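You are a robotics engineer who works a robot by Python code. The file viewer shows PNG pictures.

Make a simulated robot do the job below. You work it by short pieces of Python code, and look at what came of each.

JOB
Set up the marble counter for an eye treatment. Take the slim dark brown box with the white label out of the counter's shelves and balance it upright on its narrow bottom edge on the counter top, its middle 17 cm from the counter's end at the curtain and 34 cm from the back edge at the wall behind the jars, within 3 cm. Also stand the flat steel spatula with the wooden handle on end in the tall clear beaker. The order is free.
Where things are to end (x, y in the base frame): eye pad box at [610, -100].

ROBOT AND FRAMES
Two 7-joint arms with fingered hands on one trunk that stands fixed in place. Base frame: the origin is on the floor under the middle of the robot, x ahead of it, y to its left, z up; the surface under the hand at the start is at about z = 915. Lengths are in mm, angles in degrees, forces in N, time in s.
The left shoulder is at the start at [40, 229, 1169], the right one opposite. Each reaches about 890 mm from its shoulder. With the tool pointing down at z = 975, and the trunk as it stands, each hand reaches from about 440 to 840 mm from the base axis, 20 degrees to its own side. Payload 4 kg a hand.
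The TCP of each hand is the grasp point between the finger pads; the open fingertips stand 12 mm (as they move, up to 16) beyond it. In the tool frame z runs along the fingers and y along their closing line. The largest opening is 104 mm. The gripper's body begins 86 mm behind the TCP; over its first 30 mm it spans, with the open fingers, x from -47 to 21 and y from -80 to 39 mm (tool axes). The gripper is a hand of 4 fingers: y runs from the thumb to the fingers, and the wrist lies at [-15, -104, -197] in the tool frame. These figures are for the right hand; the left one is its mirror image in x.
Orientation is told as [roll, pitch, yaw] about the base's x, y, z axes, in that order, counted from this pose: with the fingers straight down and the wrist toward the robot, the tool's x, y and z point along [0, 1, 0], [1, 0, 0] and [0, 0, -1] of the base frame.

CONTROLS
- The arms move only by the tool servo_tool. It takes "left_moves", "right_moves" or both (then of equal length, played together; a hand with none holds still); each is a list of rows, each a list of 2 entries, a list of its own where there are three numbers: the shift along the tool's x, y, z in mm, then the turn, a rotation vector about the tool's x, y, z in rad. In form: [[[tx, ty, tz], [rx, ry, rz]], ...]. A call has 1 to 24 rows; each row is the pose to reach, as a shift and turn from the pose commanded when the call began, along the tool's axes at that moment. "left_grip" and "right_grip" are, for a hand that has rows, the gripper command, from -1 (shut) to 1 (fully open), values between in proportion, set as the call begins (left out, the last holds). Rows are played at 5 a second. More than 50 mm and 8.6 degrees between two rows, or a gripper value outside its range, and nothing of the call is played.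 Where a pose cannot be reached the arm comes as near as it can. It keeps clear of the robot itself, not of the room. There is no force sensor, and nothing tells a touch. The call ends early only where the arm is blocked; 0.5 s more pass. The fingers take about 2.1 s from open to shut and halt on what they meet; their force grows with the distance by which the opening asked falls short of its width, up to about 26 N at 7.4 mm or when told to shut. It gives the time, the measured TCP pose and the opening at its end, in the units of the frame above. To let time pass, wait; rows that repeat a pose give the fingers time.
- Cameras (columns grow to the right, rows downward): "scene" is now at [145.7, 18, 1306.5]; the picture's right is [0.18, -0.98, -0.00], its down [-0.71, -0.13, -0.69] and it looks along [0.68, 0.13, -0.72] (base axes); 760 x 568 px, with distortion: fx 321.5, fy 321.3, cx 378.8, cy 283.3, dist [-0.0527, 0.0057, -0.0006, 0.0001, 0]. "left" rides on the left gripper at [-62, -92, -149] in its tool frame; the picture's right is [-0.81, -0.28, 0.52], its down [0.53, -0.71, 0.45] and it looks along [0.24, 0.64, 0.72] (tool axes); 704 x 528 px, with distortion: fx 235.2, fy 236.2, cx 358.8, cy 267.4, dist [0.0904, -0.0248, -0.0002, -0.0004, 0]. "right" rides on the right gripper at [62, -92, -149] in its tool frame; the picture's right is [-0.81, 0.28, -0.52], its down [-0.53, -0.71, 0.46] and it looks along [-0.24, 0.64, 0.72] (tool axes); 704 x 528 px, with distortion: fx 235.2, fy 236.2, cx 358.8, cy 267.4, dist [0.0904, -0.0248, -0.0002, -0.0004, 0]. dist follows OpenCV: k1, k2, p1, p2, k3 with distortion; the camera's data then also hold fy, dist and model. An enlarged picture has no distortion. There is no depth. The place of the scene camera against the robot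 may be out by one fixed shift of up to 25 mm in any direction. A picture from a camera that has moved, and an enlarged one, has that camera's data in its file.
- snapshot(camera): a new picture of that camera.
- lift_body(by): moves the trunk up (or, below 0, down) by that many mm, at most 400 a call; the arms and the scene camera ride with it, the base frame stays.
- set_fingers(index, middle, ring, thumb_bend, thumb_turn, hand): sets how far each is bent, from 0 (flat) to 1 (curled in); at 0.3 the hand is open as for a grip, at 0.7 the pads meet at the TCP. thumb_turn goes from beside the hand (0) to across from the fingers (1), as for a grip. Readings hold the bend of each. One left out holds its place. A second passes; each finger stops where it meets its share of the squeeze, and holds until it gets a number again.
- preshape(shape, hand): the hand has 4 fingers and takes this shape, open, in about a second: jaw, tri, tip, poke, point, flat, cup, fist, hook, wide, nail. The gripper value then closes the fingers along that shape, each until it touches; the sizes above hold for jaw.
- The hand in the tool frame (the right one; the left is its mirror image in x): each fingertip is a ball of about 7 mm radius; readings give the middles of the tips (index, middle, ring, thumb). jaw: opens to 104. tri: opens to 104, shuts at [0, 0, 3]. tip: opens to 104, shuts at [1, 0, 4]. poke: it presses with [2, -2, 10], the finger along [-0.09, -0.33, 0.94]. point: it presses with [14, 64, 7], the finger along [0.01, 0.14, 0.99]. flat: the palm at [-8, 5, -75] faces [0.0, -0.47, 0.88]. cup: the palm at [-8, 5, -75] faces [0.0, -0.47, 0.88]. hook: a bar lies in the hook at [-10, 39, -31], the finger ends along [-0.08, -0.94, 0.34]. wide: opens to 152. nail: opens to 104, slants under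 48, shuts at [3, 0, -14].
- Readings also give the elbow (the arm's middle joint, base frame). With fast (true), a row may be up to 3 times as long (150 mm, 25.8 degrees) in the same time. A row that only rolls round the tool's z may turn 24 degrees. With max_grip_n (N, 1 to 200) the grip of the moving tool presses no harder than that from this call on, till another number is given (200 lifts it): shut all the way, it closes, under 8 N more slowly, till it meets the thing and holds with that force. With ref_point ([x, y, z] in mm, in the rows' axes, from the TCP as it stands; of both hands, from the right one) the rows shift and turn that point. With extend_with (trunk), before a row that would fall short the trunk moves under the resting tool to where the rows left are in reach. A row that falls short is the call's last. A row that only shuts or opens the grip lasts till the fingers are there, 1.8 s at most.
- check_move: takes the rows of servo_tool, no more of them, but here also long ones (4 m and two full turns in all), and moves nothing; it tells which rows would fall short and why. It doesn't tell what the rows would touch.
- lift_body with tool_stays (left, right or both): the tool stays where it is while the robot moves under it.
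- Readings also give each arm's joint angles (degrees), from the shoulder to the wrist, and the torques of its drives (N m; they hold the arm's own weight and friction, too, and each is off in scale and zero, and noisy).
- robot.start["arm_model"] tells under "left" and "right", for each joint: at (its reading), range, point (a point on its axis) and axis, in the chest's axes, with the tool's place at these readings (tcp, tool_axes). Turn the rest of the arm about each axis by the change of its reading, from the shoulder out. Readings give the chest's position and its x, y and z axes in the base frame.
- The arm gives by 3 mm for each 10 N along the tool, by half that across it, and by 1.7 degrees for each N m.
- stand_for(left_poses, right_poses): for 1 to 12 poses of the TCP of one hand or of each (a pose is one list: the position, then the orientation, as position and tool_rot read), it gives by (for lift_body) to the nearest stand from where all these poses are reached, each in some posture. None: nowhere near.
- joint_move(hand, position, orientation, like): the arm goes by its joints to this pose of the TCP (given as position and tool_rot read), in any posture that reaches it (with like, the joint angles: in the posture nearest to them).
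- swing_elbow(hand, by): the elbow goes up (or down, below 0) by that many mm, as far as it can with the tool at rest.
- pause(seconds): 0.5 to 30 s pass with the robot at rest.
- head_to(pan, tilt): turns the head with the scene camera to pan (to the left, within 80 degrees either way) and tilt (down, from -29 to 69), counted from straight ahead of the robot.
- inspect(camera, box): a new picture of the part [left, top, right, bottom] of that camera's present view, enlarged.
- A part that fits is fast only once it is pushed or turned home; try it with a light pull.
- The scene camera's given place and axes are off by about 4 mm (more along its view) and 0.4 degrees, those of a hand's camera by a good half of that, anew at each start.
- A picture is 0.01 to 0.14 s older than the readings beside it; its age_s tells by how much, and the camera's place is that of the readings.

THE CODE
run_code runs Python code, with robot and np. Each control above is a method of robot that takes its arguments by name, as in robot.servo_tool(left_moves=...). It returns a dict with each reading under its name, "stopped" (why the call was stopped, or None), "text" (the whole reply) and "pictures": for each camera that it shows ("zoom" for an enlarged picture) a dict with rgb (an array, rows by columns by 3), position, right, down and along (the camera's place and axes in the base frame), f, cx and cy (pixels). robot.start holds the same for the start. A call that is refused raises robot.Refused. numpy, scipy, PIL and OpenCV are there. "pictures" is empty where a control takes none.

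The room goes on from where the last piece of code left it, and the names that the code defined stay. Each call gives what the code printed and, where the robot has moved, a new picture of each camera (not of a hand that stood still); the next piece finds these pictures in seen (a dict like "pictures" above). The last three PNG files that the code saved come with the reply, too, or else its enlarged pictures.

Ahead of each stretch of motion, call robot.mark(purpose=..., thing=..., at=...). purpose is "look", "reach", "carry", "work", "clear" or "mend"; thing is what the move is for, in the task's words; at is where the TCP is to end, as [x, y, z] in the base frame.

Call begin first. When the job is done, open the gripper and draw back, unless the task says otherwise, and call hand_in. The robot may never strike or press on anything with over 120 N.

Request:
begin()

```text
The code runs in /workdir/runs/start0.
t: 0.0
left_position: [486.3, 259.5, 1274.3]
left_tool_rot: [0.1, 0.0, 0.2]
left_width: 103.6
left_shape: jaw
left_bend: [0.3, 0.3, 0.3, 0.3, 0.97]
left_fingertips: [[-5.8, 58.0, 3.1], [10.7, 59.2, 3.3], [28.1, 60.1, 0.6], [-0.3, -59.1, 1.9]]
left_joint angles: [102.3, 47.8, -47.2, 105.8, 78.6, -116.4, 48.8]
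left_joint torques: [18.44, -1.85, 4.62, -0.69, -0.65, 0.44, 0.11]
left_elbow: [280.8, 471.0, 1241.3]
right_position: [623.6, -129.7, 1336.7]
right_tool_rot: [0.0, 0.0, -0.1]
right_width: 103.7
right_shape: jaw
right_bend: [0.3, 0.3, 0.3, 0.3, 0.97]
right_fingertips: [[5.9, 57.6, 3.4], [-11.2, 59.0, 4.5], [-28.2, 59.2, 0.4], [0.0, -59.1, 1.4]]
right_joint angles: [127.1, 21.6, -86.1, 62.5, -92.4, 93.0, -139.2]
right_joint torques: [17.48, -1.0, 2.39, -1.64, -0.55, -0.38, 0.22]
right_elbow: [302.8, -327.6, 1370.6]
trunk travel left (down, up): [-375.0, 132.0]
chest position: [15.5, 0.6, 1168.3]
chest axes: [[0.9999, -0.0002, -0.0137], [0.0002, 1.0, 0.0], [0.0137, 0.0, 0.9999]]
head pan, tilt: [10.5, 45.4]
at 0 s; pictures: scene, right, left
```

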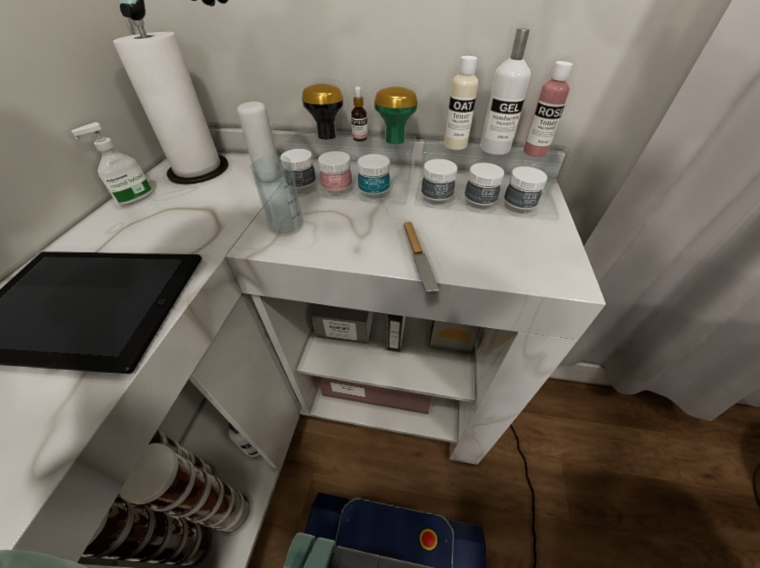

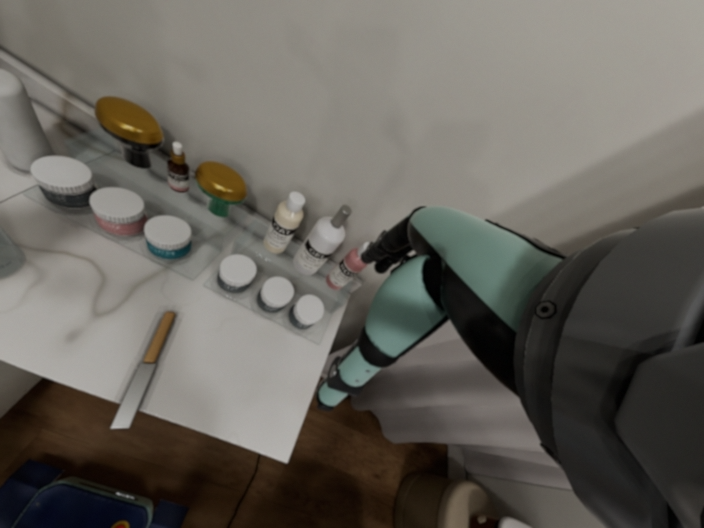

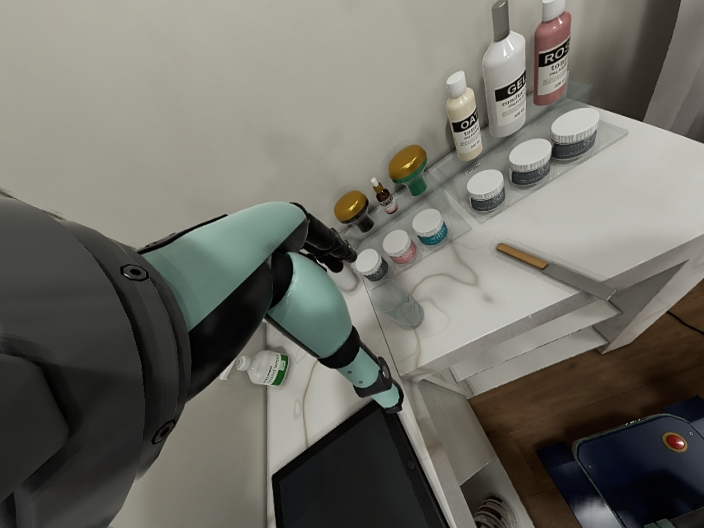

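```python
import numpy as np, cv2
from PIL import Image
print({k:(v if k not in('pictures',) else None) for k,v in robot.start.items()})
for k,p in robot.start['pictures'].items():
    print(k,{a:b for a,b in p.items() if a!='rgb'})
z1=robot.inspect(camera='scene',box=[290,270,490,420])
z2=robot.inspect(camera='scene',box=[210,90,410,240])
z3=robot.inspect(camera='scene',box=[360,200,490,310])
for z in(z1,z2,z3):
    print({a:b for a,b in z['pictures']['zoom'].items() if a!='rgb'}, z['pictures']['zoom']['rgb'].shape)
```

```text
{'stopped': None, 'text': 't: 0.0\nleft_position: [486.3, 259.5, 1274.3]\nleft_tool_rot: [0.1, 0.0, 0.2]\nleft_width: 103.6\nleft_shape: jaw\nleft_bend: [0.3, 0.3, 0.3, 0.3, 0.97]\nleft_fingertips: [[-5.8, 58.0, 3.1], [10.7, 59.2, 3.3], [28.1, 60.1, 0.6], [-0.3, -59.1, 1.9]]\nleft_joint angles: [102.3, 47.8, -47.2, 105.8, 78.6, -116.4, 48.8]\nleft_joint torques: [18.44, -1.85, 4.62, -0.69, -0.65, 0.44, 0.11]\nleft_elbow: [280.8, 471.0, 1241.3]\nright_position: [623.6, -129.7, 1336.7]\nright_tool_rot: [0.0, 0.0, -0.1]\nright_width: 103.7\nright_shape: jaw\nright_bend: [0.3, 0.3, 0.3, 0.3, 0.97]\nright_fingertips: [[5.9, 57.6, 3.4], [-11.2, 59.0, 4.5], [-28.2, 59.2, 0.4], [0.0, -59.1, 1.4]]\nright_joint angles: [127.1, 21.6, -86.1, 62.5, -92.4, 93.0, -139.2]\nright_joint torques: [17.48, -1.0, 2.39, -1.64, -0.55, -0.38, 0.22]\nright_elbow: [302.8, -327.6, 1370.6]\ntrunk travel left (down, up): [-375.0, 132.0]\nchest position: [15.5, 0.6, 1168.3]\nchest axes: [[0.9999, -0.0002, -0.0137], [0.0002, 1.0, 0.0], [0.0137, 0.0, 0.9999]]\nhead pan, tilt: [10.5, 45.4]', 't': 0.0, 'left_position': [486.3, 259.5, 1274.3], 'left_tool_rot': [0.1, 0.0, 0.2], 'left_width': 103.6, 'left_shape': 'jaw', 'left_bend': [0.3, 0.3, 0.3, 0.3, 0.97], 'left_fingertips': [[-5.8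, 58.0, 3.1], [10.7, 59.2, 3.3], [28.1, 60.1, 0.6], [-0.3, -59.1, 1.9]], 'left_joint angles': [102.3, 47.8, -47.2, 105.8, 78.6, -116.4, 48.8], 'left_joint torques': [18.44, -1.85, 4.62, -0.69, -0.65, 0.44, 0.11], 'left_elbow': [280.8, 471.0, 1241.3], 'right_position': [623.6, -129.7, 1336.7], 'right_tool_rot': [0.0, 0.0, -0.1], 'right_width': 103.7, 'right_shape': 'jaw', 'right_bend': [0.3, 0.3, 0.3, 0.3, 0.97], 'right_fingertips': [[5.9, 57.6, 3.4], [-11.2, 59.0, 4.5], [-28.2, 59.2, 0.4], [0.0, -59.1, 1.4]], 'right_joint angles': [127.1, 21.6, -86.1, 62.5, -92.4, 93.0, -139.2], 'right_joint torques': [17.48, -1.0, 2.39, -1.64, -0.55, -0.38, 0.22], 'right_elbow': [302.8, -327.6, 1370.6], 'trunk travel left (down, up)': [-375.0, 132.0], 'chest position': [15.5, 0.6, 1168.3], 'chest axes': [[0.9999, -0.0002, -0.0137], [0.0002, 1.0, 0.0], [0.0137, 0.0, 0.9999]], 'head pan, tilt': [10.5, 45.4], 'pictures': None, 'arm_model': {'left': {'at': [102.26, 47.82, -47.21, 105.76, 78.62, -116.44, 48.83], 'range': [[-66.0, 170.0], [-23.0, 147.0], [-147.0, 147.0], [2.0, 144.0], [-164.0, 164.0], [-115.0, 115.0], [-172.0, 172.0]], 'point': [[24.0, 157.9, 0.7], [24.0, 228.9, 0.7], [91.6, 305.5, 16.4], [260.8, 469.2, 76.8], [301.7, 418.6, 159.8], [341.3, 273.7, 312.9], [375.6, 273.8, 269.9]], 'axis': [[0.0, -1.0, 0.0], [-0.2258, 0.0, 0.9742], [-0.6542, -0.741, -0.1516], [0.656, -0.4561, -0.6013], [-0.1846, 0.6756, -0.7138], [-0.5879, -0.6579, -0.4706], [-0.623, -0.0029, 0.7823]], 'slides': [False, False, False, False, False, False, False], 'tcp': [451.1, 259.3, 118.5], 'tool_axes': [[-0.0014, 1.0, 0.0026], [0.9996, 0.0013, 0.0267], [0.0267, 0.0026, -0.9996]]}, 'right': {'at': [127.1, 21.59, -86.08, 62.53, -92.37, 93.05, -139.16], 'range': [[-66.0, 170.0], [-23.0, 147.0], [-147.0, 147.0], [2.0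, 144.0], [-164.0, 164.0], [-115.0, 115.0], [-172.0, 172.0]], 'point': [[24.0, -157.9, 0.7], [24.0, -228.9, 0.7], [99.9, -267.0, 59.7], [284.4, -327.5, 205.9], [357.1, -284.5, 269.0], [476.9, -144.3, 378.7], [511.2, -144.5, 335.7]], 'axis': [[0.0, -1.0, 0.0], [0.614, 0.0, -0.7893], [0.7339, -0.368, 0.5709], [-0.6324, -0.0637, 0.772], [0.5584, 0.6533, 0.5113], [-0.5103, 0.7564, -0.4092], [0.6235, -0.0024, -0.7818]], 'slides': [False, False, False, False, False, False, False], 'tcp': [586.7, -129.9, 184.3], 'tool_axes': [[0.0013, 1.0, -0.002], [0.9996, -0.0012, 0.0274], [0.0274, -0.002, -0.9996]]}}}
scene {'position': array([ 145.7,   18. , 1306.5]), 'right': array([ 0.1813, -0.9834, -0.0025]), 'down': array([-0.7093, -0.129 , -0.693 ]), 'along': array([ 0.6812,  0.1274, -0.7209]), 'f': 321.5, 'cx': 378.8, 'cy': 283.3, 'fy': 321.3, 'dist': array([-0.0527,  0.0057, -0.0006,  0.0001,  0.    ]), 'model': 'radial', 'age_s': 0.094}
right {'position': array([ 530.8,  -68.3, 1487.3]), 'right': array([ 0.2753, -0.809 ,  0.5193]), 'down': array([-0.7133, -0.5341, -0.4539]), 'along': array([ 0.6446, -0.2455, -0.7241]), 'f': 235.2, 'cx': 358.8, 'cy': 267.4, 'fy': 236.2, 'dist': array([ 0.0904, -0.0248, -0.0002, -0.0004,  0.    ]), 'model': 'radial', 'age_s': 0.079}
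left {'position': array([ 395.2,  197.7, 1422.4]), 'right': array([-0.2757, -0.8093, -0.5187]), 'down': array([-0.7141,  0.5336, -0.4531]), 'along': array([ 0.6435,  0.2454, -0.725 ]), 'f': 235.2, 'cx': 358.8, 'cy': 267.4, 'fy': 236.2, 'dist': array([ 0.0904, -0.0248, -0.0002, -0.0004,  0.    ]), 'model': 'radial', 'age_s': 0.095}
{'position': array([ 145.7,   18. , 1306.5]), 'right': array([ 0.1813, -0.9834, -0.0025]), 'down': array([-0.7093, -0.129 , -0.693 ]), 'along': array([ 0.6812,  0.1274, -0.7209]), 'f': 1198.9, 'cx': 337.0, 'cy': 49.6, 'age_s': 0.094} (568, 760, 3)
{'position': array([ 145.7,   18. , 1306.5]), 'right': array([ 0.1813, -0.9834, -0.0025]), 'down': array([-0.7093, -0.129 , -0.693 ]), 'along': array([ 0.6812,  0.1274, -0.7209]), 'f': 1168.6, 'cx': 639.2, 'cy': 726.1, 'age_s': 0.094} (568, 760, 3)
{'position': array([ 145.7,   18. , 1306.5]), 'right': array([ 0.1813, -0.9834, -0.0025]), 'down': array([-0.7093, -0.129 , -0.693 ]), 'along': array([ 0.6812,  0.1274, -0.7209]), 'f': 1645.3, 'cx': 140.9, 'cy': 430.4, 'age_s': 0.094} (568, 760, 3)
at 0 s; pictures: 002_zoom.png, 003_zoom.png, 004_zoom.png
```

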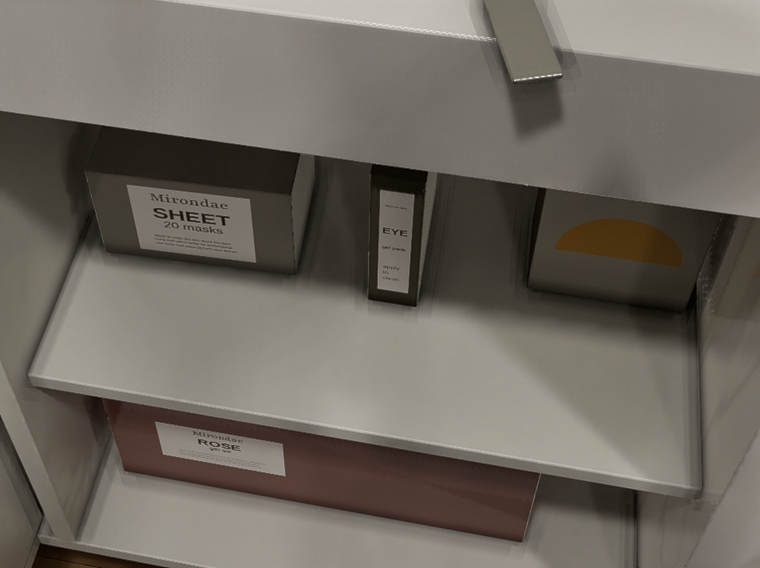

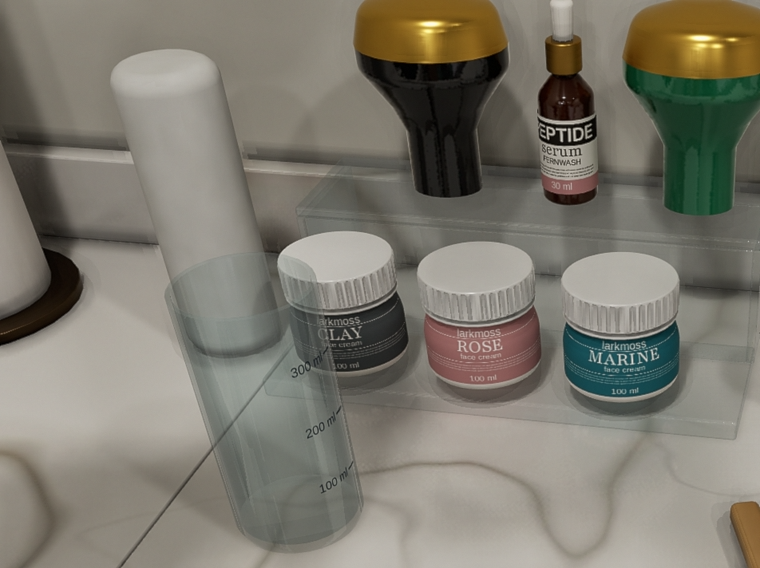

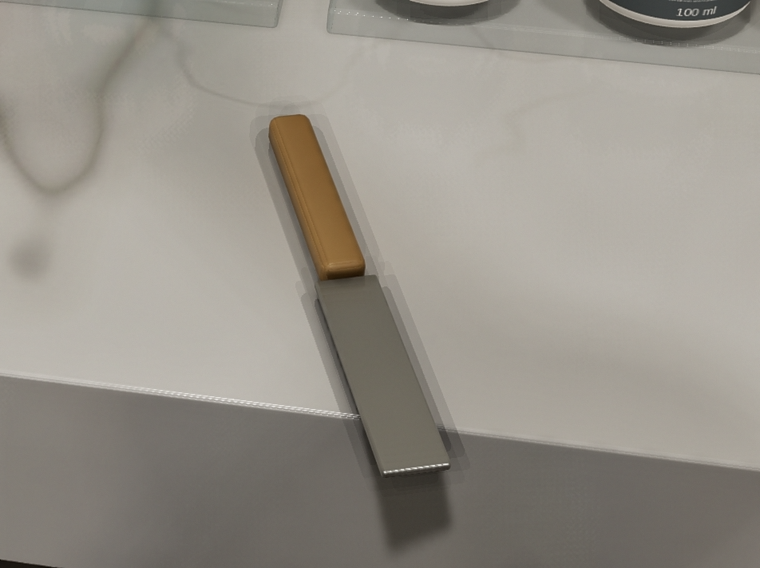

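```python
from scipy.spatial.transform import Rotation as Rot
np.set_printoptions(precision=1,suppress=True)
def ray(p,u,v):
    f=p['f']; fy=p.get('fy',f)
    if 'dist' in p:
        K=np.array([[f,0,p['cx']],[0,fy,p['cy']],[0,0,1.]])
        xy=cv2.undistortPointsIter(np.array([[[u,v]]],float),K,np.array(p['dist'],float),None,None,(3,100,1e-9))[0,0]
    else: xy=[(u-p['cx'])/f,(v-p['cy'])/fy]
    d=xy[0]*np.array(p['right'])+xy[1]*np.array(p['down'])+np.array(p['along'])
    return np.array(p['position'],float),d/np.linalg.norm(d)
def onp(p,u,v,val,ax=2):
    o,d=ray(p,u,v); return o+d*(val-o[ax])/d[ax]
def tri(*obs):
    A=np.zeros((3,3));b=np.zeros(3);rs=[ray(*o) for o in obs]
    for o,d in rs:
        M=np.eye(3)-np.outer(d,d);A+=M;b+=M@o
    x=np.linalg.solve(A,b)
    return x,np.array([np.linalg.norm(np.cross(x-o,d)) for o,d in rs])
def proj(p,X):
    X=np.atleast_2d(np.array(X,float))-p['position']
    c=np.stack([X@p['right'],X@p['down'],X@p['along']],1)
    f=p['f']; fy=p.get('fy',f)
    K=np.array([[f,0,p['cx']],[0,fy,p['cy']],[0,0,1.]])
    return cv2.projectPoints(c,np.zeros(3),np.zeros(3),K,np.array(p.get('dist',np.zeros(5)),float))[0][:,0]
def zoom(cam,box):
    return robot.inspect(camera=cam,box=box)['pictures']['zoom']
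S0=robot.start['pictures']
Z1,Z2,Z3=[z['pictures']['zoom'] for z in(z1,z2,z3)]
ZR1=zoom('right',[70,290,270,440])
ZL1=zoom('left',[480,210,640,330])
ZL2=zoom('left',[340,240,460,380])
```

```text
at 0 s; pictures: 005_zoom.png, 006_zoom.png, 007_zoom.png
```

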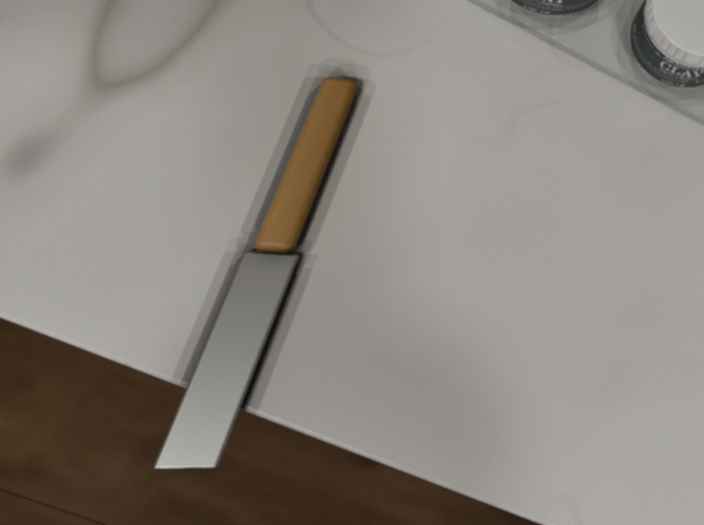

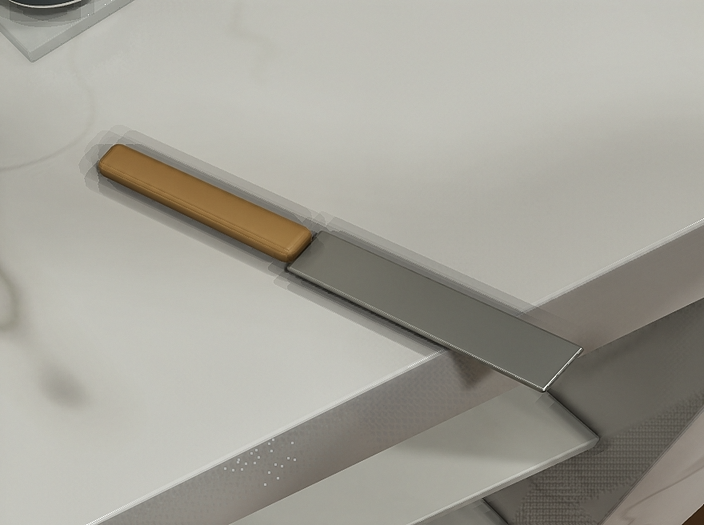

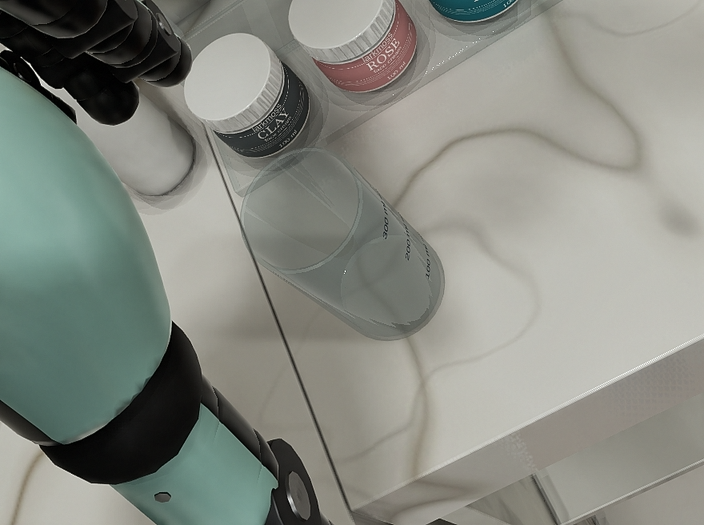

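```python
print('blade tip L',tri((Z3,383,474),(ZR1,155,468),(ZL1,544,391)), tri((ZR1,155,468),(ZL1,544,391)))
print('blade tip R',tri((Z3,450,467),(ZR1,216,467),(ZL1,583,349)), tri((ZR1,216,467),(ZL1,583,349)))
print('blade root L',tri((Z3,317,282),(ZR1,245,253),(ZL1,287,266)),tri((ZR1,245,253),(ZL1,287,266)))
print('blade root R',tri((Z3,376,276),(ZR1,298,254),(ZL1,319,232)),tri((ZR1,298,254),(ZL1,319,232)))
print('handle end top',tri((Z3,289,118),(ZR1,341,80),(ZL1,110,153)),tri((ZR1,341,80),(ZL1,110,153)))
print('handle root top',tri((Z3,345,264),(ZR1,276,245),(ZL1,299,238)),tri((ZR1,276,245),(ZL1,299,238)))
print('corner',tri((S0['scene'],605,304),(S0['right'],288,462)))
for nm,pts,p in [('front edge Z3',[(0,376),(358,416),(445,428),(759,468)],Z3),('ZR1',[(0,318),(185,386),(535,524)],ZR1),('ZL1',[(92,524),(440,351),(703,221)],ZL1),
   ('scene',[(605,304),(227,257),(556,178),(215,152)],S0['scene']),('right',[(288,462),(349,298)],S0['right'])]:
    print(nm,[onp(p,u,v,915) for u,v in pts])
```

```text
blade tip L (array([502.4,   9. , 922.2]), array([2. , 0.3, 1.8])) (array([502.3,   9.7, 919.2]), array([0.1, 0.1]))
blade tip R (array([509.5, -11. , 921.8]), array([2.6, 0.7, 2.1])) (array([509.3, -10. , 918.8]), array([0.1, 0.1]))
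blade root L (array([585.6,  39.2, 925.8]), array([2.2, 0.7, 2.4])) (array([586.1,  39.9, 921.1]), array([0.6, 0.6]))
blade root R (array([593.3,  19.9, 924.6]), array([3.1, 0.1, 3.1])) (array([594. ,  20.9, 918.7]), array([0.1, 0.1]))
handle end top (array([671.1,  59.2, 932.1]), array([2.1, 0.8, 2.7])) (array([672.8,  59.8, 925.7]), array([0.2, 0.2]))
handle root top (array([592.5,  29.9, 929.8]), array([1.7, 0.3, 1.9])) (array([593. ,  30.3, 925.6]), array([0., 0.]))
corner (array([ 531.7, -274. ,  918.9]), array([5.6, 5.6]))
front edge Z3 [array([532.3, 139.1, 915. ]), array([535.1,  17.3, 915. ]), array([534.7, -11.4, 915. ]), array([ 534.8, -112. ,  915. ])]
ZR1 [array([530.3,  98.6, 915. ]), array([531.3,  22.5, 915. ]), array([ 530.3, -147.6,  915. ])]
ZL1 [array([531.3, 165.1, 915. ]), array([531.4,  22.1, 915. ]), array([531.2, -71.8, 915. ])]
scene [array([ 535.3, -283.3,  915. ]), array([531.8, 377.4, 915. ]), array([ 960.3, -287.8,  915. ]), array([949.1, 649.1, 915. ])]
right [array([ 533.8, -269.9,  915. ]), array([ 915.6, -268.2,  915. ])]
at 0 s; pictures: none, as the robot has not moved
```

```python
from scipy.optimize import least_squares
def circ(cx,cy,z,r,n=180):
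    a=np.linspace(0,2*np.pi,n);return np.stack([cx+r*np.cos(a),cy+r*np.sin(a),np.full(n,z)],1)
def fitc(obs,x0,fixz=None):
    def res(x):
        out=[]
        for p,pts in obs:
            P=[onp(p,u,v,x[2] if fixz is None else fixz) for u,v in pts]
            out+=[np.hypot(q[0]-x[0],q[1]-x[1])-x[3] for q in P]
        return out
    r=least_squares(res,x0);return r.x,np.abs(r.fun).max()
rimS=[(165,293),(185,269),(230,254),(270,253),(305,262),(316,278),(290,303),(250,319),(200,320),(173,309)]
rimL=[(243,220),(255,180),(280,157),(310,148),(345,163),(361,200),(350,240),(325,263),(295,274),(260,262)]
print('rim',fitc([(Z2,rimS),(ZL2,rimL)],[640,290,1040,30]))
print('bottomS',fitc([(Z2,[(240,528),(260,546),(295,553),(335,543),(358,522),(363,500)])],[640,290,915,30],915))
print('bottomL',fitc([(ZL2,[(355,329),(385,340),(415,331),(437,308),(445,280),(437,252)])],[640,290,915,30],915))
ZL3=zoom('left',[440,290,640,410])
ZS4=zoom('scene',[420,290,560,470])
ZS5=zoom('scene',[220,240,360,440])
```

```text
rim (array([ 623.5,  292.4, 1060. ,   33. ]), np.float64(2.8425405229141703))
bottomS (array([644.1, 303.7, 917.1,  34.3]), np.float64(1.0916078276886623))
bottomL (array([638.4, 296.2, 906.9,  34.9]), np.float64(0.2889787680335658))
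at 0 s; pictures: 008_zoom.png, 009_zoom.png, 010_zoom.png
```

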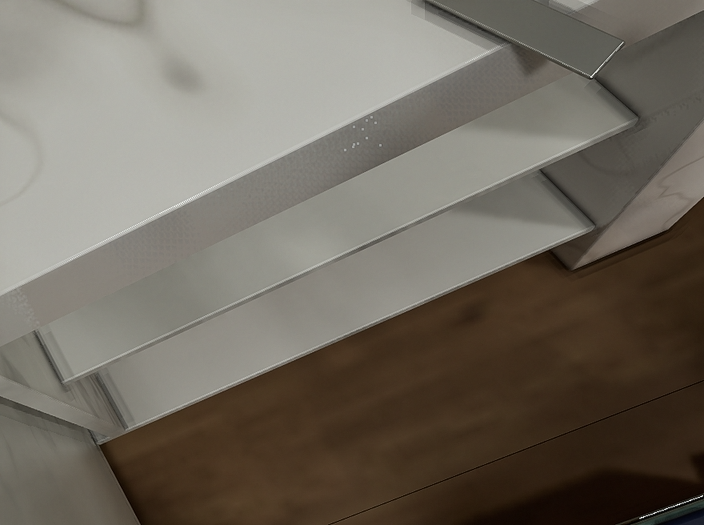

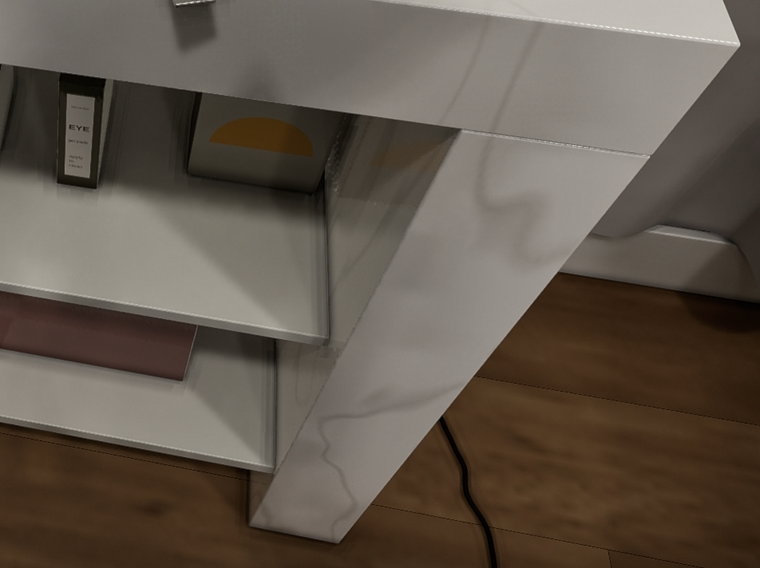

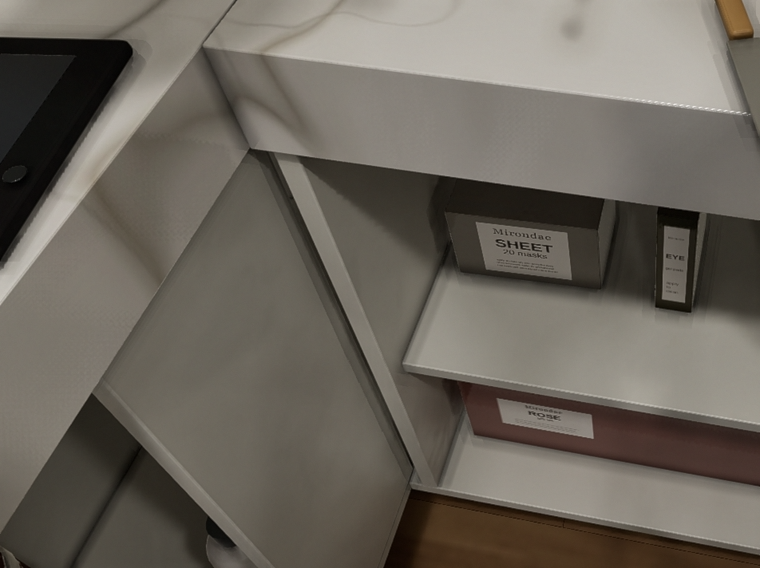

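```python
ZL4=zoom('left',[340,290,500,410])
ZR2=zoom('right',[200,230,400,480])
ZR3=zoom('right',[0,130,220,300])
ZL5=zoom('left',[420,90,704,300])
print('shelf R',tri((ZS4,326,341),(ZL3,636,120)))
print('shelf L',tri((ZS5,404,366),(ZL3,64,381)))
print('low shelf R',tri((ZS4,274,470),(ZL3,594,227)))
print('leg foot',tri((ZS4,250,526),(ZL3,573,270)))
print('leg foot floor',onp(ZS4,250,526,0),onp(ZL3,573,270,0),onp(ZS4,340,543,0))
```

```text
shelf R (array([ 564.7, -171.5,  437.4]), array([2.9, 2.9]))
shelf L (array([562.6, 341.4, 446.7]), array([1.4, 1.4]))
low shelf R (array([ 542.2, -173.6,  155.5]), array([3.6, 3.6]))
leg foot (array([ 532.3, -175.1,  -18.8]), array([3.5, 3.5]))
leg foot floor [ 528.7 -175.5    0. ] [ 528.8 -167.1    0. ] [ 529.6 -281.5    0. ]
at 0 s; pictures: 012_zoom.png, 013_zoom.png, 014_zoom.png
```

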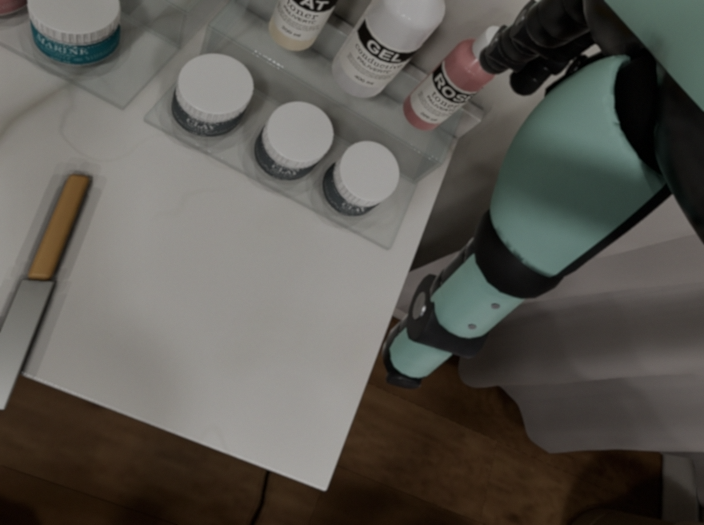

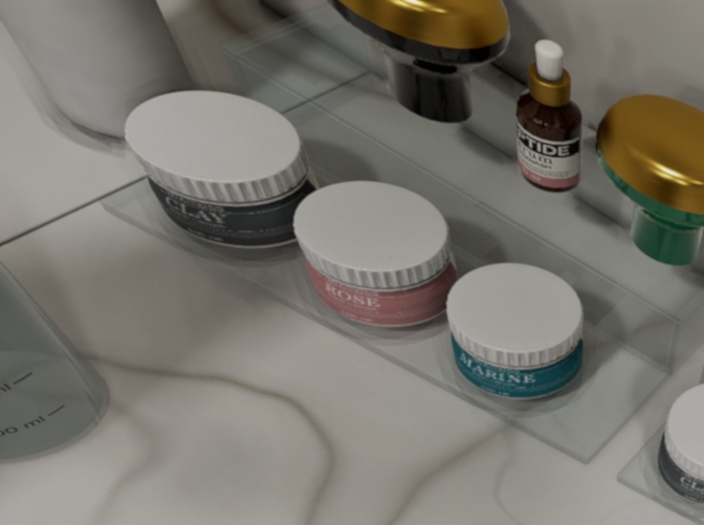

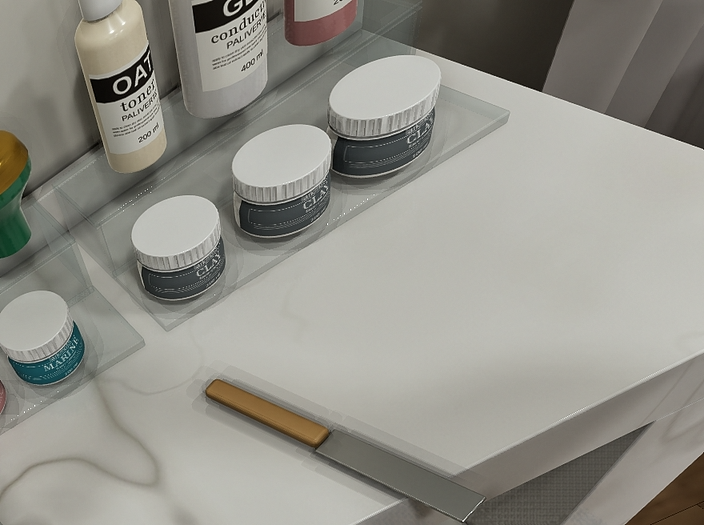

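```python
def corr(p,x):
    q=dict(p); R=Rot.from_rotvec(x[3:6]).as_matrix()
    q['position']=np.array(p['position'])+x[:3]
    for k in('right','down','along'): q[k]=R@np.array(p[k])
    return q
C=[[(Z3,383,474),(ZR1,155,468),(ZL1,544,391)],[(Z3,450,467),(ZR1,216,467),(ZL1,583,349)],
[(Z3,317,282),(ZR1,245,253),(ZL1,287,266)],[(Z3,376,276),(ZR1,298,254),(ZL1,319,232)],
[(Z3,289,118),(ZR1,341,80),(ZL1,110,153)],
[(ZS4,739,43),(ZR2,326,490)],
[(Z2,622,277),(ZR3,514,307),(ZL5,33,318)],
[(Z2,476,266),(ZR3,371,227)],
[(Z2,337,255),(ZR3,212,137),(ZL2,228,78)],
[(ZS4,326,341),(ZL3,636,120)],[(ZS5,404,366),(ZL3,64,381)],[(ZS4,274,470),(ZL3,594,227)],[(ZS4,250,526),(ZL3,573,270)]]
def res(x):
    out=[]
    for i,c in enumerate(C):
        obs=[(corr(c[0][0],x),)+c[0][1:]]+c[1:]
        X,e=tri(*obs)
        for o in obs:
            oo,d=ray(*o); out+=list(np.cross(X-oo,d)/np.linalg.norm(X-oo)*600)
        if i==5: out.append((X[2]-915)*0.5)
        if i==12: out.append(X[2]*0.3)
    return out+list(x[:3]/15)+list(x[3:]/0.007)
r=least_squares(res,np.zeros(6),x_scale=[1,1,1,.002,.002,.002]);SC=r.x;print(SC[:3],np.degrees(SC[3:])*10)
for c in C: print(tri((corr(c[0][0],SC),)+c[0][1:],*c[1:]))
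cZ1=corr(Z1,SC);cZ2=corr(Z2,SC);cZ4=corr(ZS4,SC)
print('rim',fitc([(cZ2,rimS),(ZL2,rimL)],[640,290,1040,30]))
print('bottomS',fitc([(cZ2,[(240,528),(260,546),(295,553),(335,543),(358,522),(363,500)])],[640,290,915,30],915))
print('apron bottom',onp(cZ4,460,130,531,0),onp(cZ4,650,156,531,0))
for zs in(440,450,460):
    a=onp(cZ1,369,299,zs);b=onp(cZ1,417,306,zs)
    print(zs,'box',a,b,'top',onp(cZ1,371,172,a[0],0),onp(cZ1,427,179,a[0],0),'sheet',onp(cZ1,296,274,zs),onp(cZ1,107,251,zs),'sun',onp(cZ1,529,289,zs),onp(cZ1,685,311,zs), 'edge',onp(cZ1,30,375,zs),onp(cZ1,700,490,zs))
ZB=zoom('scene',[365,300,425,360])
```

```text
[ 10.7   1.6 -12. ] [1.4 2.5 0.4]
(array([502.3,  10. , 919.8]), array([0.4, 0.3, 0.2]))
(array([509.3,  -9.9, 919.3]), array([0.2, 0.2, 0.2]))
(array([586.1,  39.9, 921.1]), array([0. , 0.6, 0.6]))
(array([593.8,  20.7, 919.8]), array([0.6, 0.1, 0.6]))
(array([672.9,  60. , 925.4]), array([0.4, 0.2, 0.4]))
(array([ 532.2, -270.2,  914.2]), array([0.6, 0.6]))
(array([782.2, 146.9, 993.2]), array([0.8, 1. , 1. ]))
(array([782.6, 232.3, 991.7]), array([0.3, 0.3]))
(array([782. , 316.8, 991.7]), array([0.5, 0.1, 0.5]))
(array([ 561.5, -164.8,  447.9]), array([0., 0.]))
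(array([562.9, 341.1, 446.3]), array([0.9, 0.9]))
(array([ 539. , -166.3,  171.8]), array([0.8, 0.8]))
(array([ 529.2, -167.6,    0.4]), array([0.8, 0.8]))
rim (array([ 632.1,  295.2, 1046.8,   33.5]), np.float64(1.7381516254624998))
bottomS (array([636. , 296.8, 923. ,  33.1]), np.float64(0.9838309352334775))
apron bottom [ 531.  -165.8  813.3] [ 531.  -270.9  814.2]
440 box [683.2  95.3 440. ] [683.6  55.6 440. ] top [683.2  96.2 609.1] [683.2  55.6 610.3] sheet [696.  159.3 440. ] [689.8 322.1 440. ] sun [716.2 -33.3 440. ] [ 717.9 -159.6  440. ] edge [568.  345.4 440. ] [ 567.9 -168.1  440. ]
450 box [677.   94.4 450. ] [677.5  55.2 450. ] top [677.   95.3 617.2] [677.   55.2 618.3] sheet [689.7 157.6 450. ] [683.6 318.6 450. ] sun [709.6 -32.6 450. ] [ 711.4 -157.5  450. ] edge [563.2 341.6 450. ] [ 563.1 -165.9  450. ]
460 box [670.8  93.5 460. ] [671.3  54.7 460. ] top [670.8  94.4 625.2] [670.8  54.8 626.3] sheet [683.4 156.  460. ] [677.4 315.  460. ] sun [703.1 -32.  460. ] [ 704.8 -155.4  460. ] edge [558.4 337.8 460. ] [ 558.3 -163.7  460. ]
at 0 s; pictures: 015_zoom.png
```

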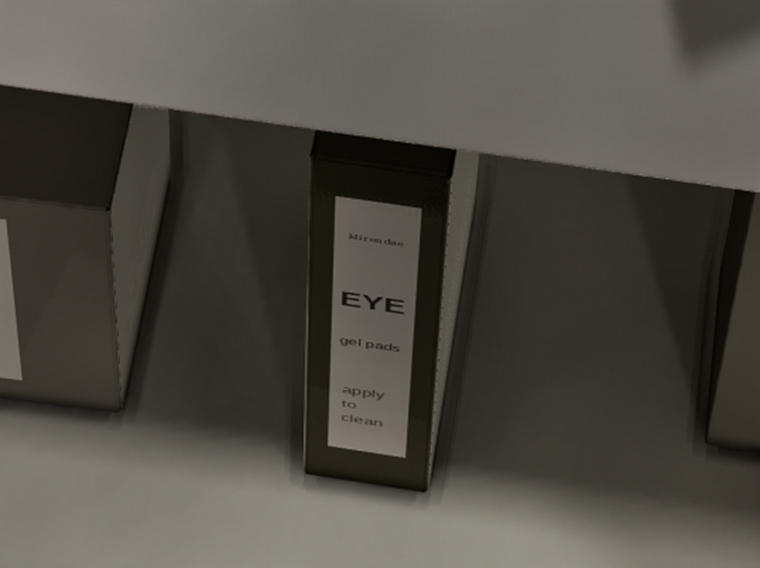

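```python
cS=corr(S0['scene'],SC)
print('side counter edge',[onp(cS,u,v,915) for u,v in[(227,257),(150,365),(60,485),(10,555)]])
print('tablet',[onp(cS,u,v,925) for u,v in[(200,255),(133,372),(42,252)]])
print('white tall',onp(cZ2,228,320,915),tri((cZ2,166,70),(S0['right'],2,80)))
for u,v in[(400,490),(440,490),(480,500),(450,445),(510,520),(440,440)]:
    print((u,v),[onp(S0['right'],u,v,z) for z in(0,400,800)])
ZR4=zoom('right',[340,350,580,528])
AM=robot.start['arm_model']
R0=np.array([[0,1,0],[1,0,0],[0,0,-1.]]).T
def rpy2R(r): return Rot.from_euler('xyz',r,degrees=True).as_matrix()@R0
def R2rpy(R): return Rot.from_matrix(R@R0.T).as_euler('xyz',degrees=True)
def fk(h,q,cp=np.array([15.5,.6,1168.3]),cR=np.array(robot.start['chest axes']).T):
    m=AM[h];R=np.eye(3);t=np.zeros(3);pts=[]
    for i in range(7):
        p=np.array(m['point'][i]);a=np.array(m['axis'][i]);a=a/np.linalg.norm(a)
        pts.append(R@p+t)
        Ri=Rot.from_rotvec(a*np.radians(q[i]-m['at'][i])).as_matrix()
        t=t+R@(p-Ri@p);R=R@Ri
    P=R@np.array(m['tcp'])+t;T=R@np.array(m['tool_axes']).T
    return cp+cR@P,cR@T,[cp+cR@p for p in pts]
for h in('left','right'):
    P,T,pts=fk(h,robot.start[h+'_joint angles']);print(P,R2rpy(T),pts[1],pts[3],pts[5])
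```

```text
side counter edge [array([528. , 368.5, 915. ]), array([307. , 364.2, 915. ]), array([157. , 369.7, 915. ]), array([ 94.7, 370.1, 915. ])]
tablet [array([514.7, 410.8, 925. ]), array([289.3, 371.1, 925. ]), array([470.1, 725.6, 925. ])]
white tall [835.1 429.3 915. ] (array([ 820.9,  414.3, 1072.1]), array([2.5, 2.5]))
(400, 490) [array([  608.2, -1289.5,    -0. ]), array([ 587.4, -961. ,  400. ]), array([ 566.6, -632.6,  800. ])]
(440, 490) [array([  686.5, -1595.3,     0. ]), array([  644.6, -1184.6,   400. ]), array([ 602.7, -773.9,  800. ])]
(480, 500) [array([  730.5, -1950.4,     0. ]), array([  676.8, -1444.2,   400. ]), array([ 623.1, -938. ,  800. ])]
(450, 445) [array([  937.7, -1678.5,     0. ]), array([  828.3, -1245.4,   400. ]), array([ 718.8, -812.4,  800. ])]
(510, 520) [array([  702.8, -2235.7,     0. ]), array([  656.6, -1652.8,   400. ]), array([  610.3, -1069.9,   800. ])]
(440, 440) [array([  935.4, -1584.3,     0. ]), array([  826.6, -1176.6,   400. ]), array([ 717.8, -768.9,  800. ])]
[ 468.2  259.5 1281. ] [ 0.2 -0.9 -0. ] [  39.6  229.5 1168.7] [ 277.4  469.7 1241.7] [ 360.7  274.  1476.7]
[ 605.  -129.7 1344.6] [-0.1 -0.8 -0.1] [  39.5 -228.3 1168.7] [ 302.6 -327.  1370.3] [ 497.7 -144.  1540.4]
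at 0 s; pictures: 016_zoom.png
```

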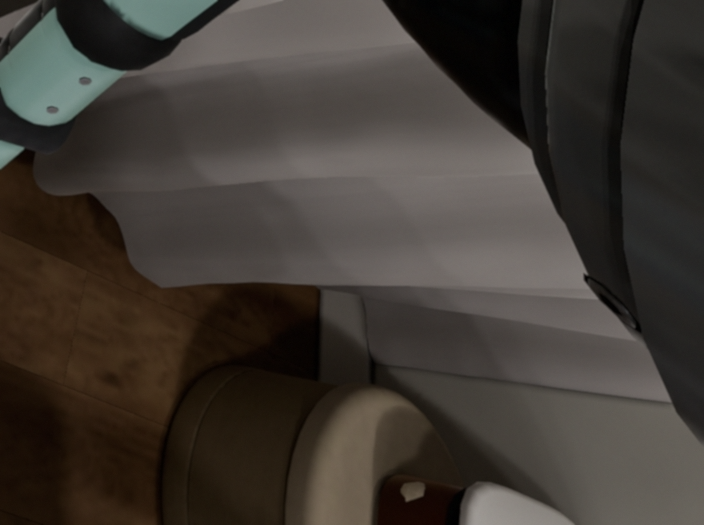

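```python
from scipy.spatial.transform import Slerp
ST=dict(robot.start)
def upd(r):
    for k,v in r.items():
        if k.startswith(('left_','right_','chest','trunk','head')) or k=='t': ST[k]=v
    return r
def cur(h): return np.array(ST[h+'_position'],float),rpy2R(ST[h+'_tool_rot'])
def rows_from(P0,R_0,poses):
    return [[list(map(float,R_0.T@(np.array(P)-P0))),list(map(float,Rot.from_matrix(R_0.T@R).as_rotvec()))] for P,R in poses]
def seg(P0,Ra,P1,Rb,n,ease=True):
    sl=Slerp([0,1],Rot.from_matrix([Ra,Rb]));out=[]
    for i in range(1,n+1):
        s=i/n
        if ease: s=0.5*s+0.5*(3*s*s-2*s**3)
        out.append((np.array(P0)+(np.array(P1)-np.array(P0))*s,sl(s).as_matrix()))
    return out
def steps(P0,Ra,poses):
    a=[(P0,Ra)]+list(poses)
    return max(np.linalg.norm(a[i+1][0]-a[i][0]) for i in range(len(poses))),max(np.degrees(Rot.from_matrix(a[i][1].T@a[i+1][1]).magnitude()) for i in range(len(poses)))
def show(r,h):
    print('stopped',r.get('stopped'),'t',r.get('t'))
    for k in('position','tool_rot','width','fingertips','bend','joint angles','joint torques','elbow'): print(' ',k,r.get(h+'_'+k))
def go(h,poses,grip=None,**kw):
    P0,Ra=cur(h);a={h+'_moves':rows_from(P0,Ra,poses)}
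    if grip is not None:a[h+'_grip']=grip
    r=upd(robot.servo_tool(**a,**kw));show(r,h);return r
def chk(h,poses):
    P0,Ra=cur(h);r=robot.check_move(**{h+'_moves':rows_from(P0,Ra,poses)});print(r['text'])
def axes(z,x):
    z=np.array(z,float);z/=np.linalg.norm(z);x=np.array(x,float);x-=z*(x@z);x/=np.linalg.norm(x);return np.stack([x,np.cross(z,x),z],1)
Rg=rpy2R([0,0,-70])
def Rv(psi,tilt=0):
    c,s=np.cos(np.radians(psi)),np.sin(np.radians(psi));return axes([c,s,-np.tan(np.radians(tilt))],[0,0,1])
print(Rg,Rv(20))
for psi in(20,0,35):
  print('psi',psi)
  chk('left',[([646,51,1010],Rg),([646,51,930],Rg),([646,51,1000],Rg),([630,150,1200],Rv(psi,45)),([636,296,1225],Rv(psi)),([636,296,1075],Rv(psi)),([560,270,1120],Rv(psi))])
```

```text
[[ 0.9  0.3  0. ]
 [ 0.3 -0.9  0. ]
 [ 0.   0.  -1. ]] [[ 0.   0.3  0.9]
 [ 0.  -0.9  0.3]
 [ 1.   0.  -0. ]]
psi 20
every row is in reach
left fingertips at the last pose, as now bent (base frame): [[581.0, 217.0, 1114.0], [582.0, 216.0, 1131.0], [578.0, 214.0, 1148.0], [540.0, 326.0, 1121.0]]
psi 0
every row is in reach
left fingertips at the last pose, as now bent (base frame): [[561.0, 212.0, 1114.0], [562.0, 211.0, 1131.0], [558.0, 210.0, 1148.0], [560.0, 329.0, 1121.0]]
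psi 35
every row is in reach
left fingertips at the last pose, as now bent (base frame): [[594.0, 224.0, 1114.0], [595.0, 224.0, 1131.0], [592.0, 221.0, 1148.0], [526.0, 320.0, 1121.0]]
at 0 s; pictures: scene
```

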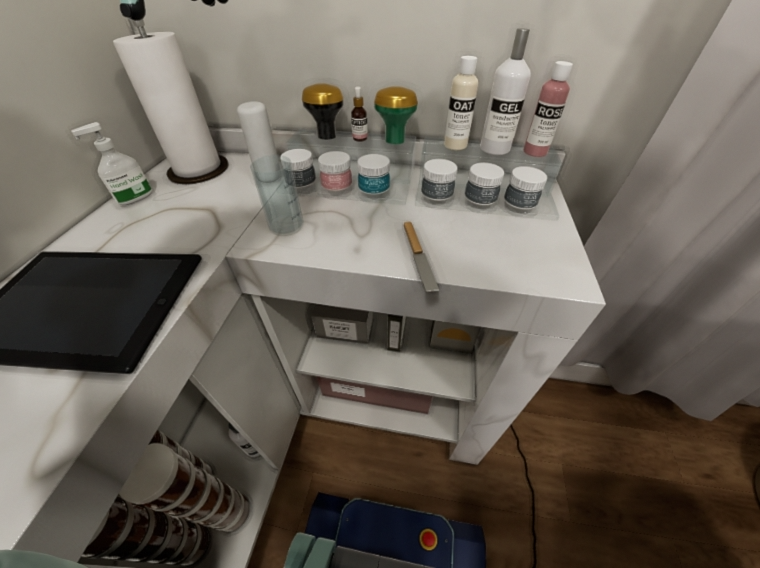

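```python
robot.mark(purpose='reach',thing='flat steel spatula with the wooden handle',at=[646,51,928])
r=upd(robot.preshape(shape='tri',hand='left'));show(r,'left')
P0,Ra=cur('left')
ps=seg(P0,Ra,[646,51,985],Rg,13);print(steps(P0,Ra,ps))
r=go('left',ps,grip=-0.25)
```

```text
stopped None t 0.9
  position [485.6, 259.4, 1273.5]
  tool_rot [0.2, 0.1, 0.2]
  width 101.9
  fingertips [[-8.4, 57.6, 2.6], [8.4, 58.8, 3.7], [24.8, -8.5, -52.2], [-0.3, -59.1, 1.9]]
  bend [0.31, 0.3, 0.93, 0.3, 0.97]
  joint angles [102.2, 47.8, -47.2, 105.8, 78.6, -116.5, 48.8]
  joint torques [18.88, -2.24, 4.88, -0.83, -0.67, 0.46, 0.03]
  elbow [280.8, 471.0, 1241.3]
(np.float64(37.49143081811934), np.float64(6.742024884813691))
stopped None t 4.0
  position [646.0, 50.0, 984.6]
  tool_rot [0.1, 0.0, -70.3]
  width 38.5
  fingertips [[-9.1, 27.0, 4.6], [8.1, 26.9, 4.1], [24.0, -6.7, -55.9], [0.4, -28.1, 2.3]]
  bend [0.55, 0.55, 0.95, 0.55, 1.0]
  joint angles [75.7, 22.0, -59.9, 70.4, 85.4, -74.5, -28.7]
  joint torques [28.34, -0.57, 5.82, 4.45, 0.68, 0.62, 0.06]
  elbow [362.7, 336.2, 1105.3]
at 4 s; pictures: scene, left
```

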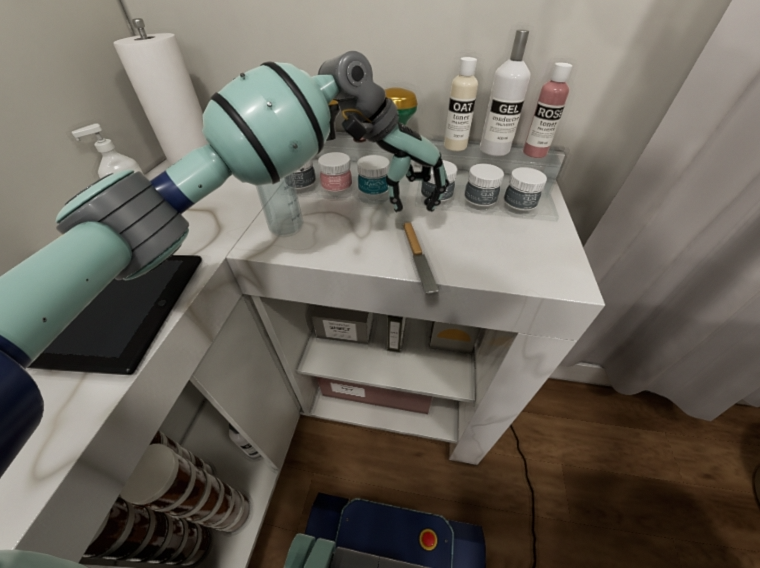

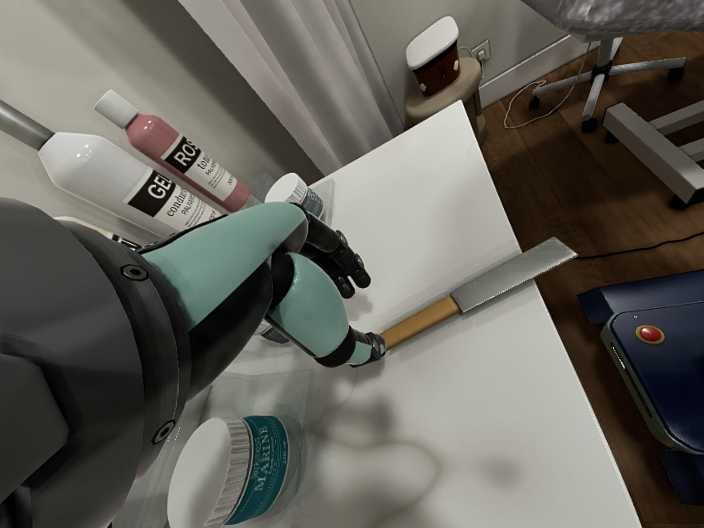

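```python
L1=seen['left'];ZL6=zoom('left',[370,220,590,385]);ZL7=zoom('left',[370,280,470,355]);ZS6=zoom('scene',[370,170,470,300])
print(proj(ZL6,[[502.3,10,919.8],[509.3,-9.9,919.3],[586.1,39.9,921.1],[593.8,20.7,919.8],[672.9,60,925.4]]))
P,T=cur('left');print(proj(corr(ZS6,SC),[P+T@np.array(f) for f in ST['left_fingertips']]))
P,T,pts=fk('left',ST['left_joint angles'],np.array(ST['chest position']),np.array(ST['chest axes']).T);print(P,R2rpy(T),pts[1],pts[3],pts[5],ST['chest position'],ST['chest axes'])
```

```text
[[644.9 125.8]
 [577.4  70.7]
 [307.7 302. ]
 [266.7 244.7]
 [ 18.7 410.7]]
[[420.6 172.2]
 [409.3 148. ]
 [330.   -1.7]
 [282.2 167.2]]
[633.   49.  994.6] [  0.7  -0.3 -70.3] [  39.8  227.9 1172.3] [ 362.6  332.5 1105.8] [ 609.1  152.6 1191.4] [15.7, -1.0, 1172.0] [[0.9999, -0.0002, -0.0139], [0.0002, 1.0, -0.0001], [0.0139, 0.0001, 0.9999]]
at 4 s; pictures: 024_zoom.png, 025_zoom.png, 026_zoom.png
```

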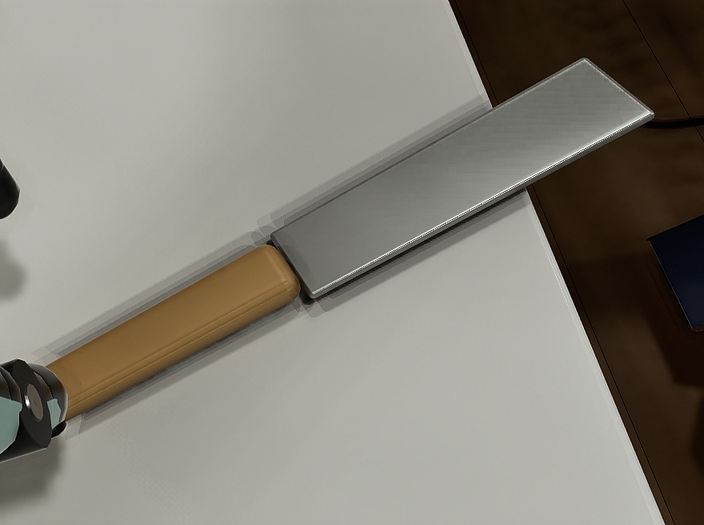

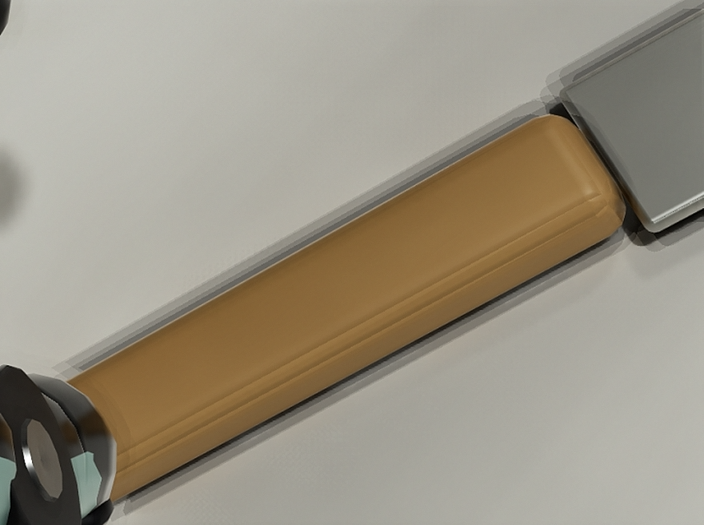

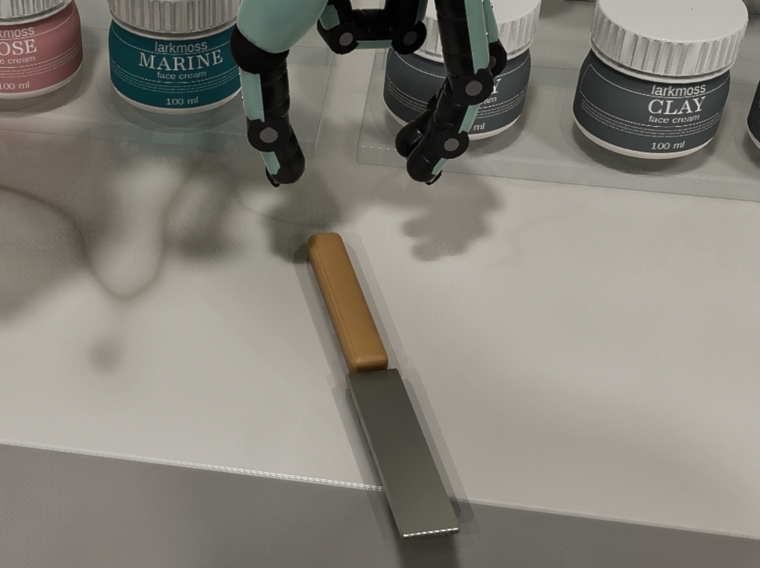

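```python
cZ3=corr(Z3,SC)
for a in[((ZL6,654,113),(ZR1,155,468),(ZL1,544,391),(cZ3,383,474)),((ZL6,584,58),(ZR1,216,467),(ZL1,583,349),(cZ3,450,467)),((ZL6,313,296),(ZR1,245,253),(ZL1,287,266),(cZ3,317,282)),((ZL6,271,234),(ZR1,298,254),(ZL1,319,232),(cZ3,376,276))]:
    print(tri(*a))
print('edge',[onp(ZL6,u,v,915) for u,v in[(449,0),(493,106),(527,190),(664,524)]])
for z in(924,926,928):
    print(z,'far top edge',onp(ZL7,545,115,z),onp(ZL7,75,378,z),'near top edge',onp(ZL7,590,200,z),onp(ZL7,120,452,z))
print('near bottom',onp(ZL7,612,238,916),onp(ZL7,125,497,916))
```

```text
(array([501.3,   9.8, 922. ]), array([1.7, 1.2, 1. , 0.9]))
(array([508.4, -10.1, 921.5]), array([1.7, 1.1, 1.1, 0.8]))
(array([585.3,  39.7, 922.2]), array([1.2, 0.4, 1.2, 0.3]))
(array([592.7,  20.3, 921.6]), array([1.9, 1. , 1.5, 0.3]))
edge [array([529. , -47.4, 915. ]), array([529. ,  -8.2, 915. ]), array([529.1,  18.1, 915. ]), array([529.3,  95.7, 915. ])]
924 far top edge [594.   22.4 924. ] [662.9  47.1 924. ] near top edge [590.7  34.8 924. ] [656.5  58.  924. ]
926 far top edge [593.7  23.3 926. ] [661.9  47.8 926. ] near top edge [590.4  35.6 926. ] [655.6  58.6 926. ]
928 far top edge [593.3  24.2 928. ] [660.9  48.4 928. ] near top edge [590.1  36.3 928. ] [654.7  59.1 928. ]
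near bottom [590.2  37.2 916. ] [659.8  62.  916. ]
at 4 s; pictures: none, as the robot has not moved
```

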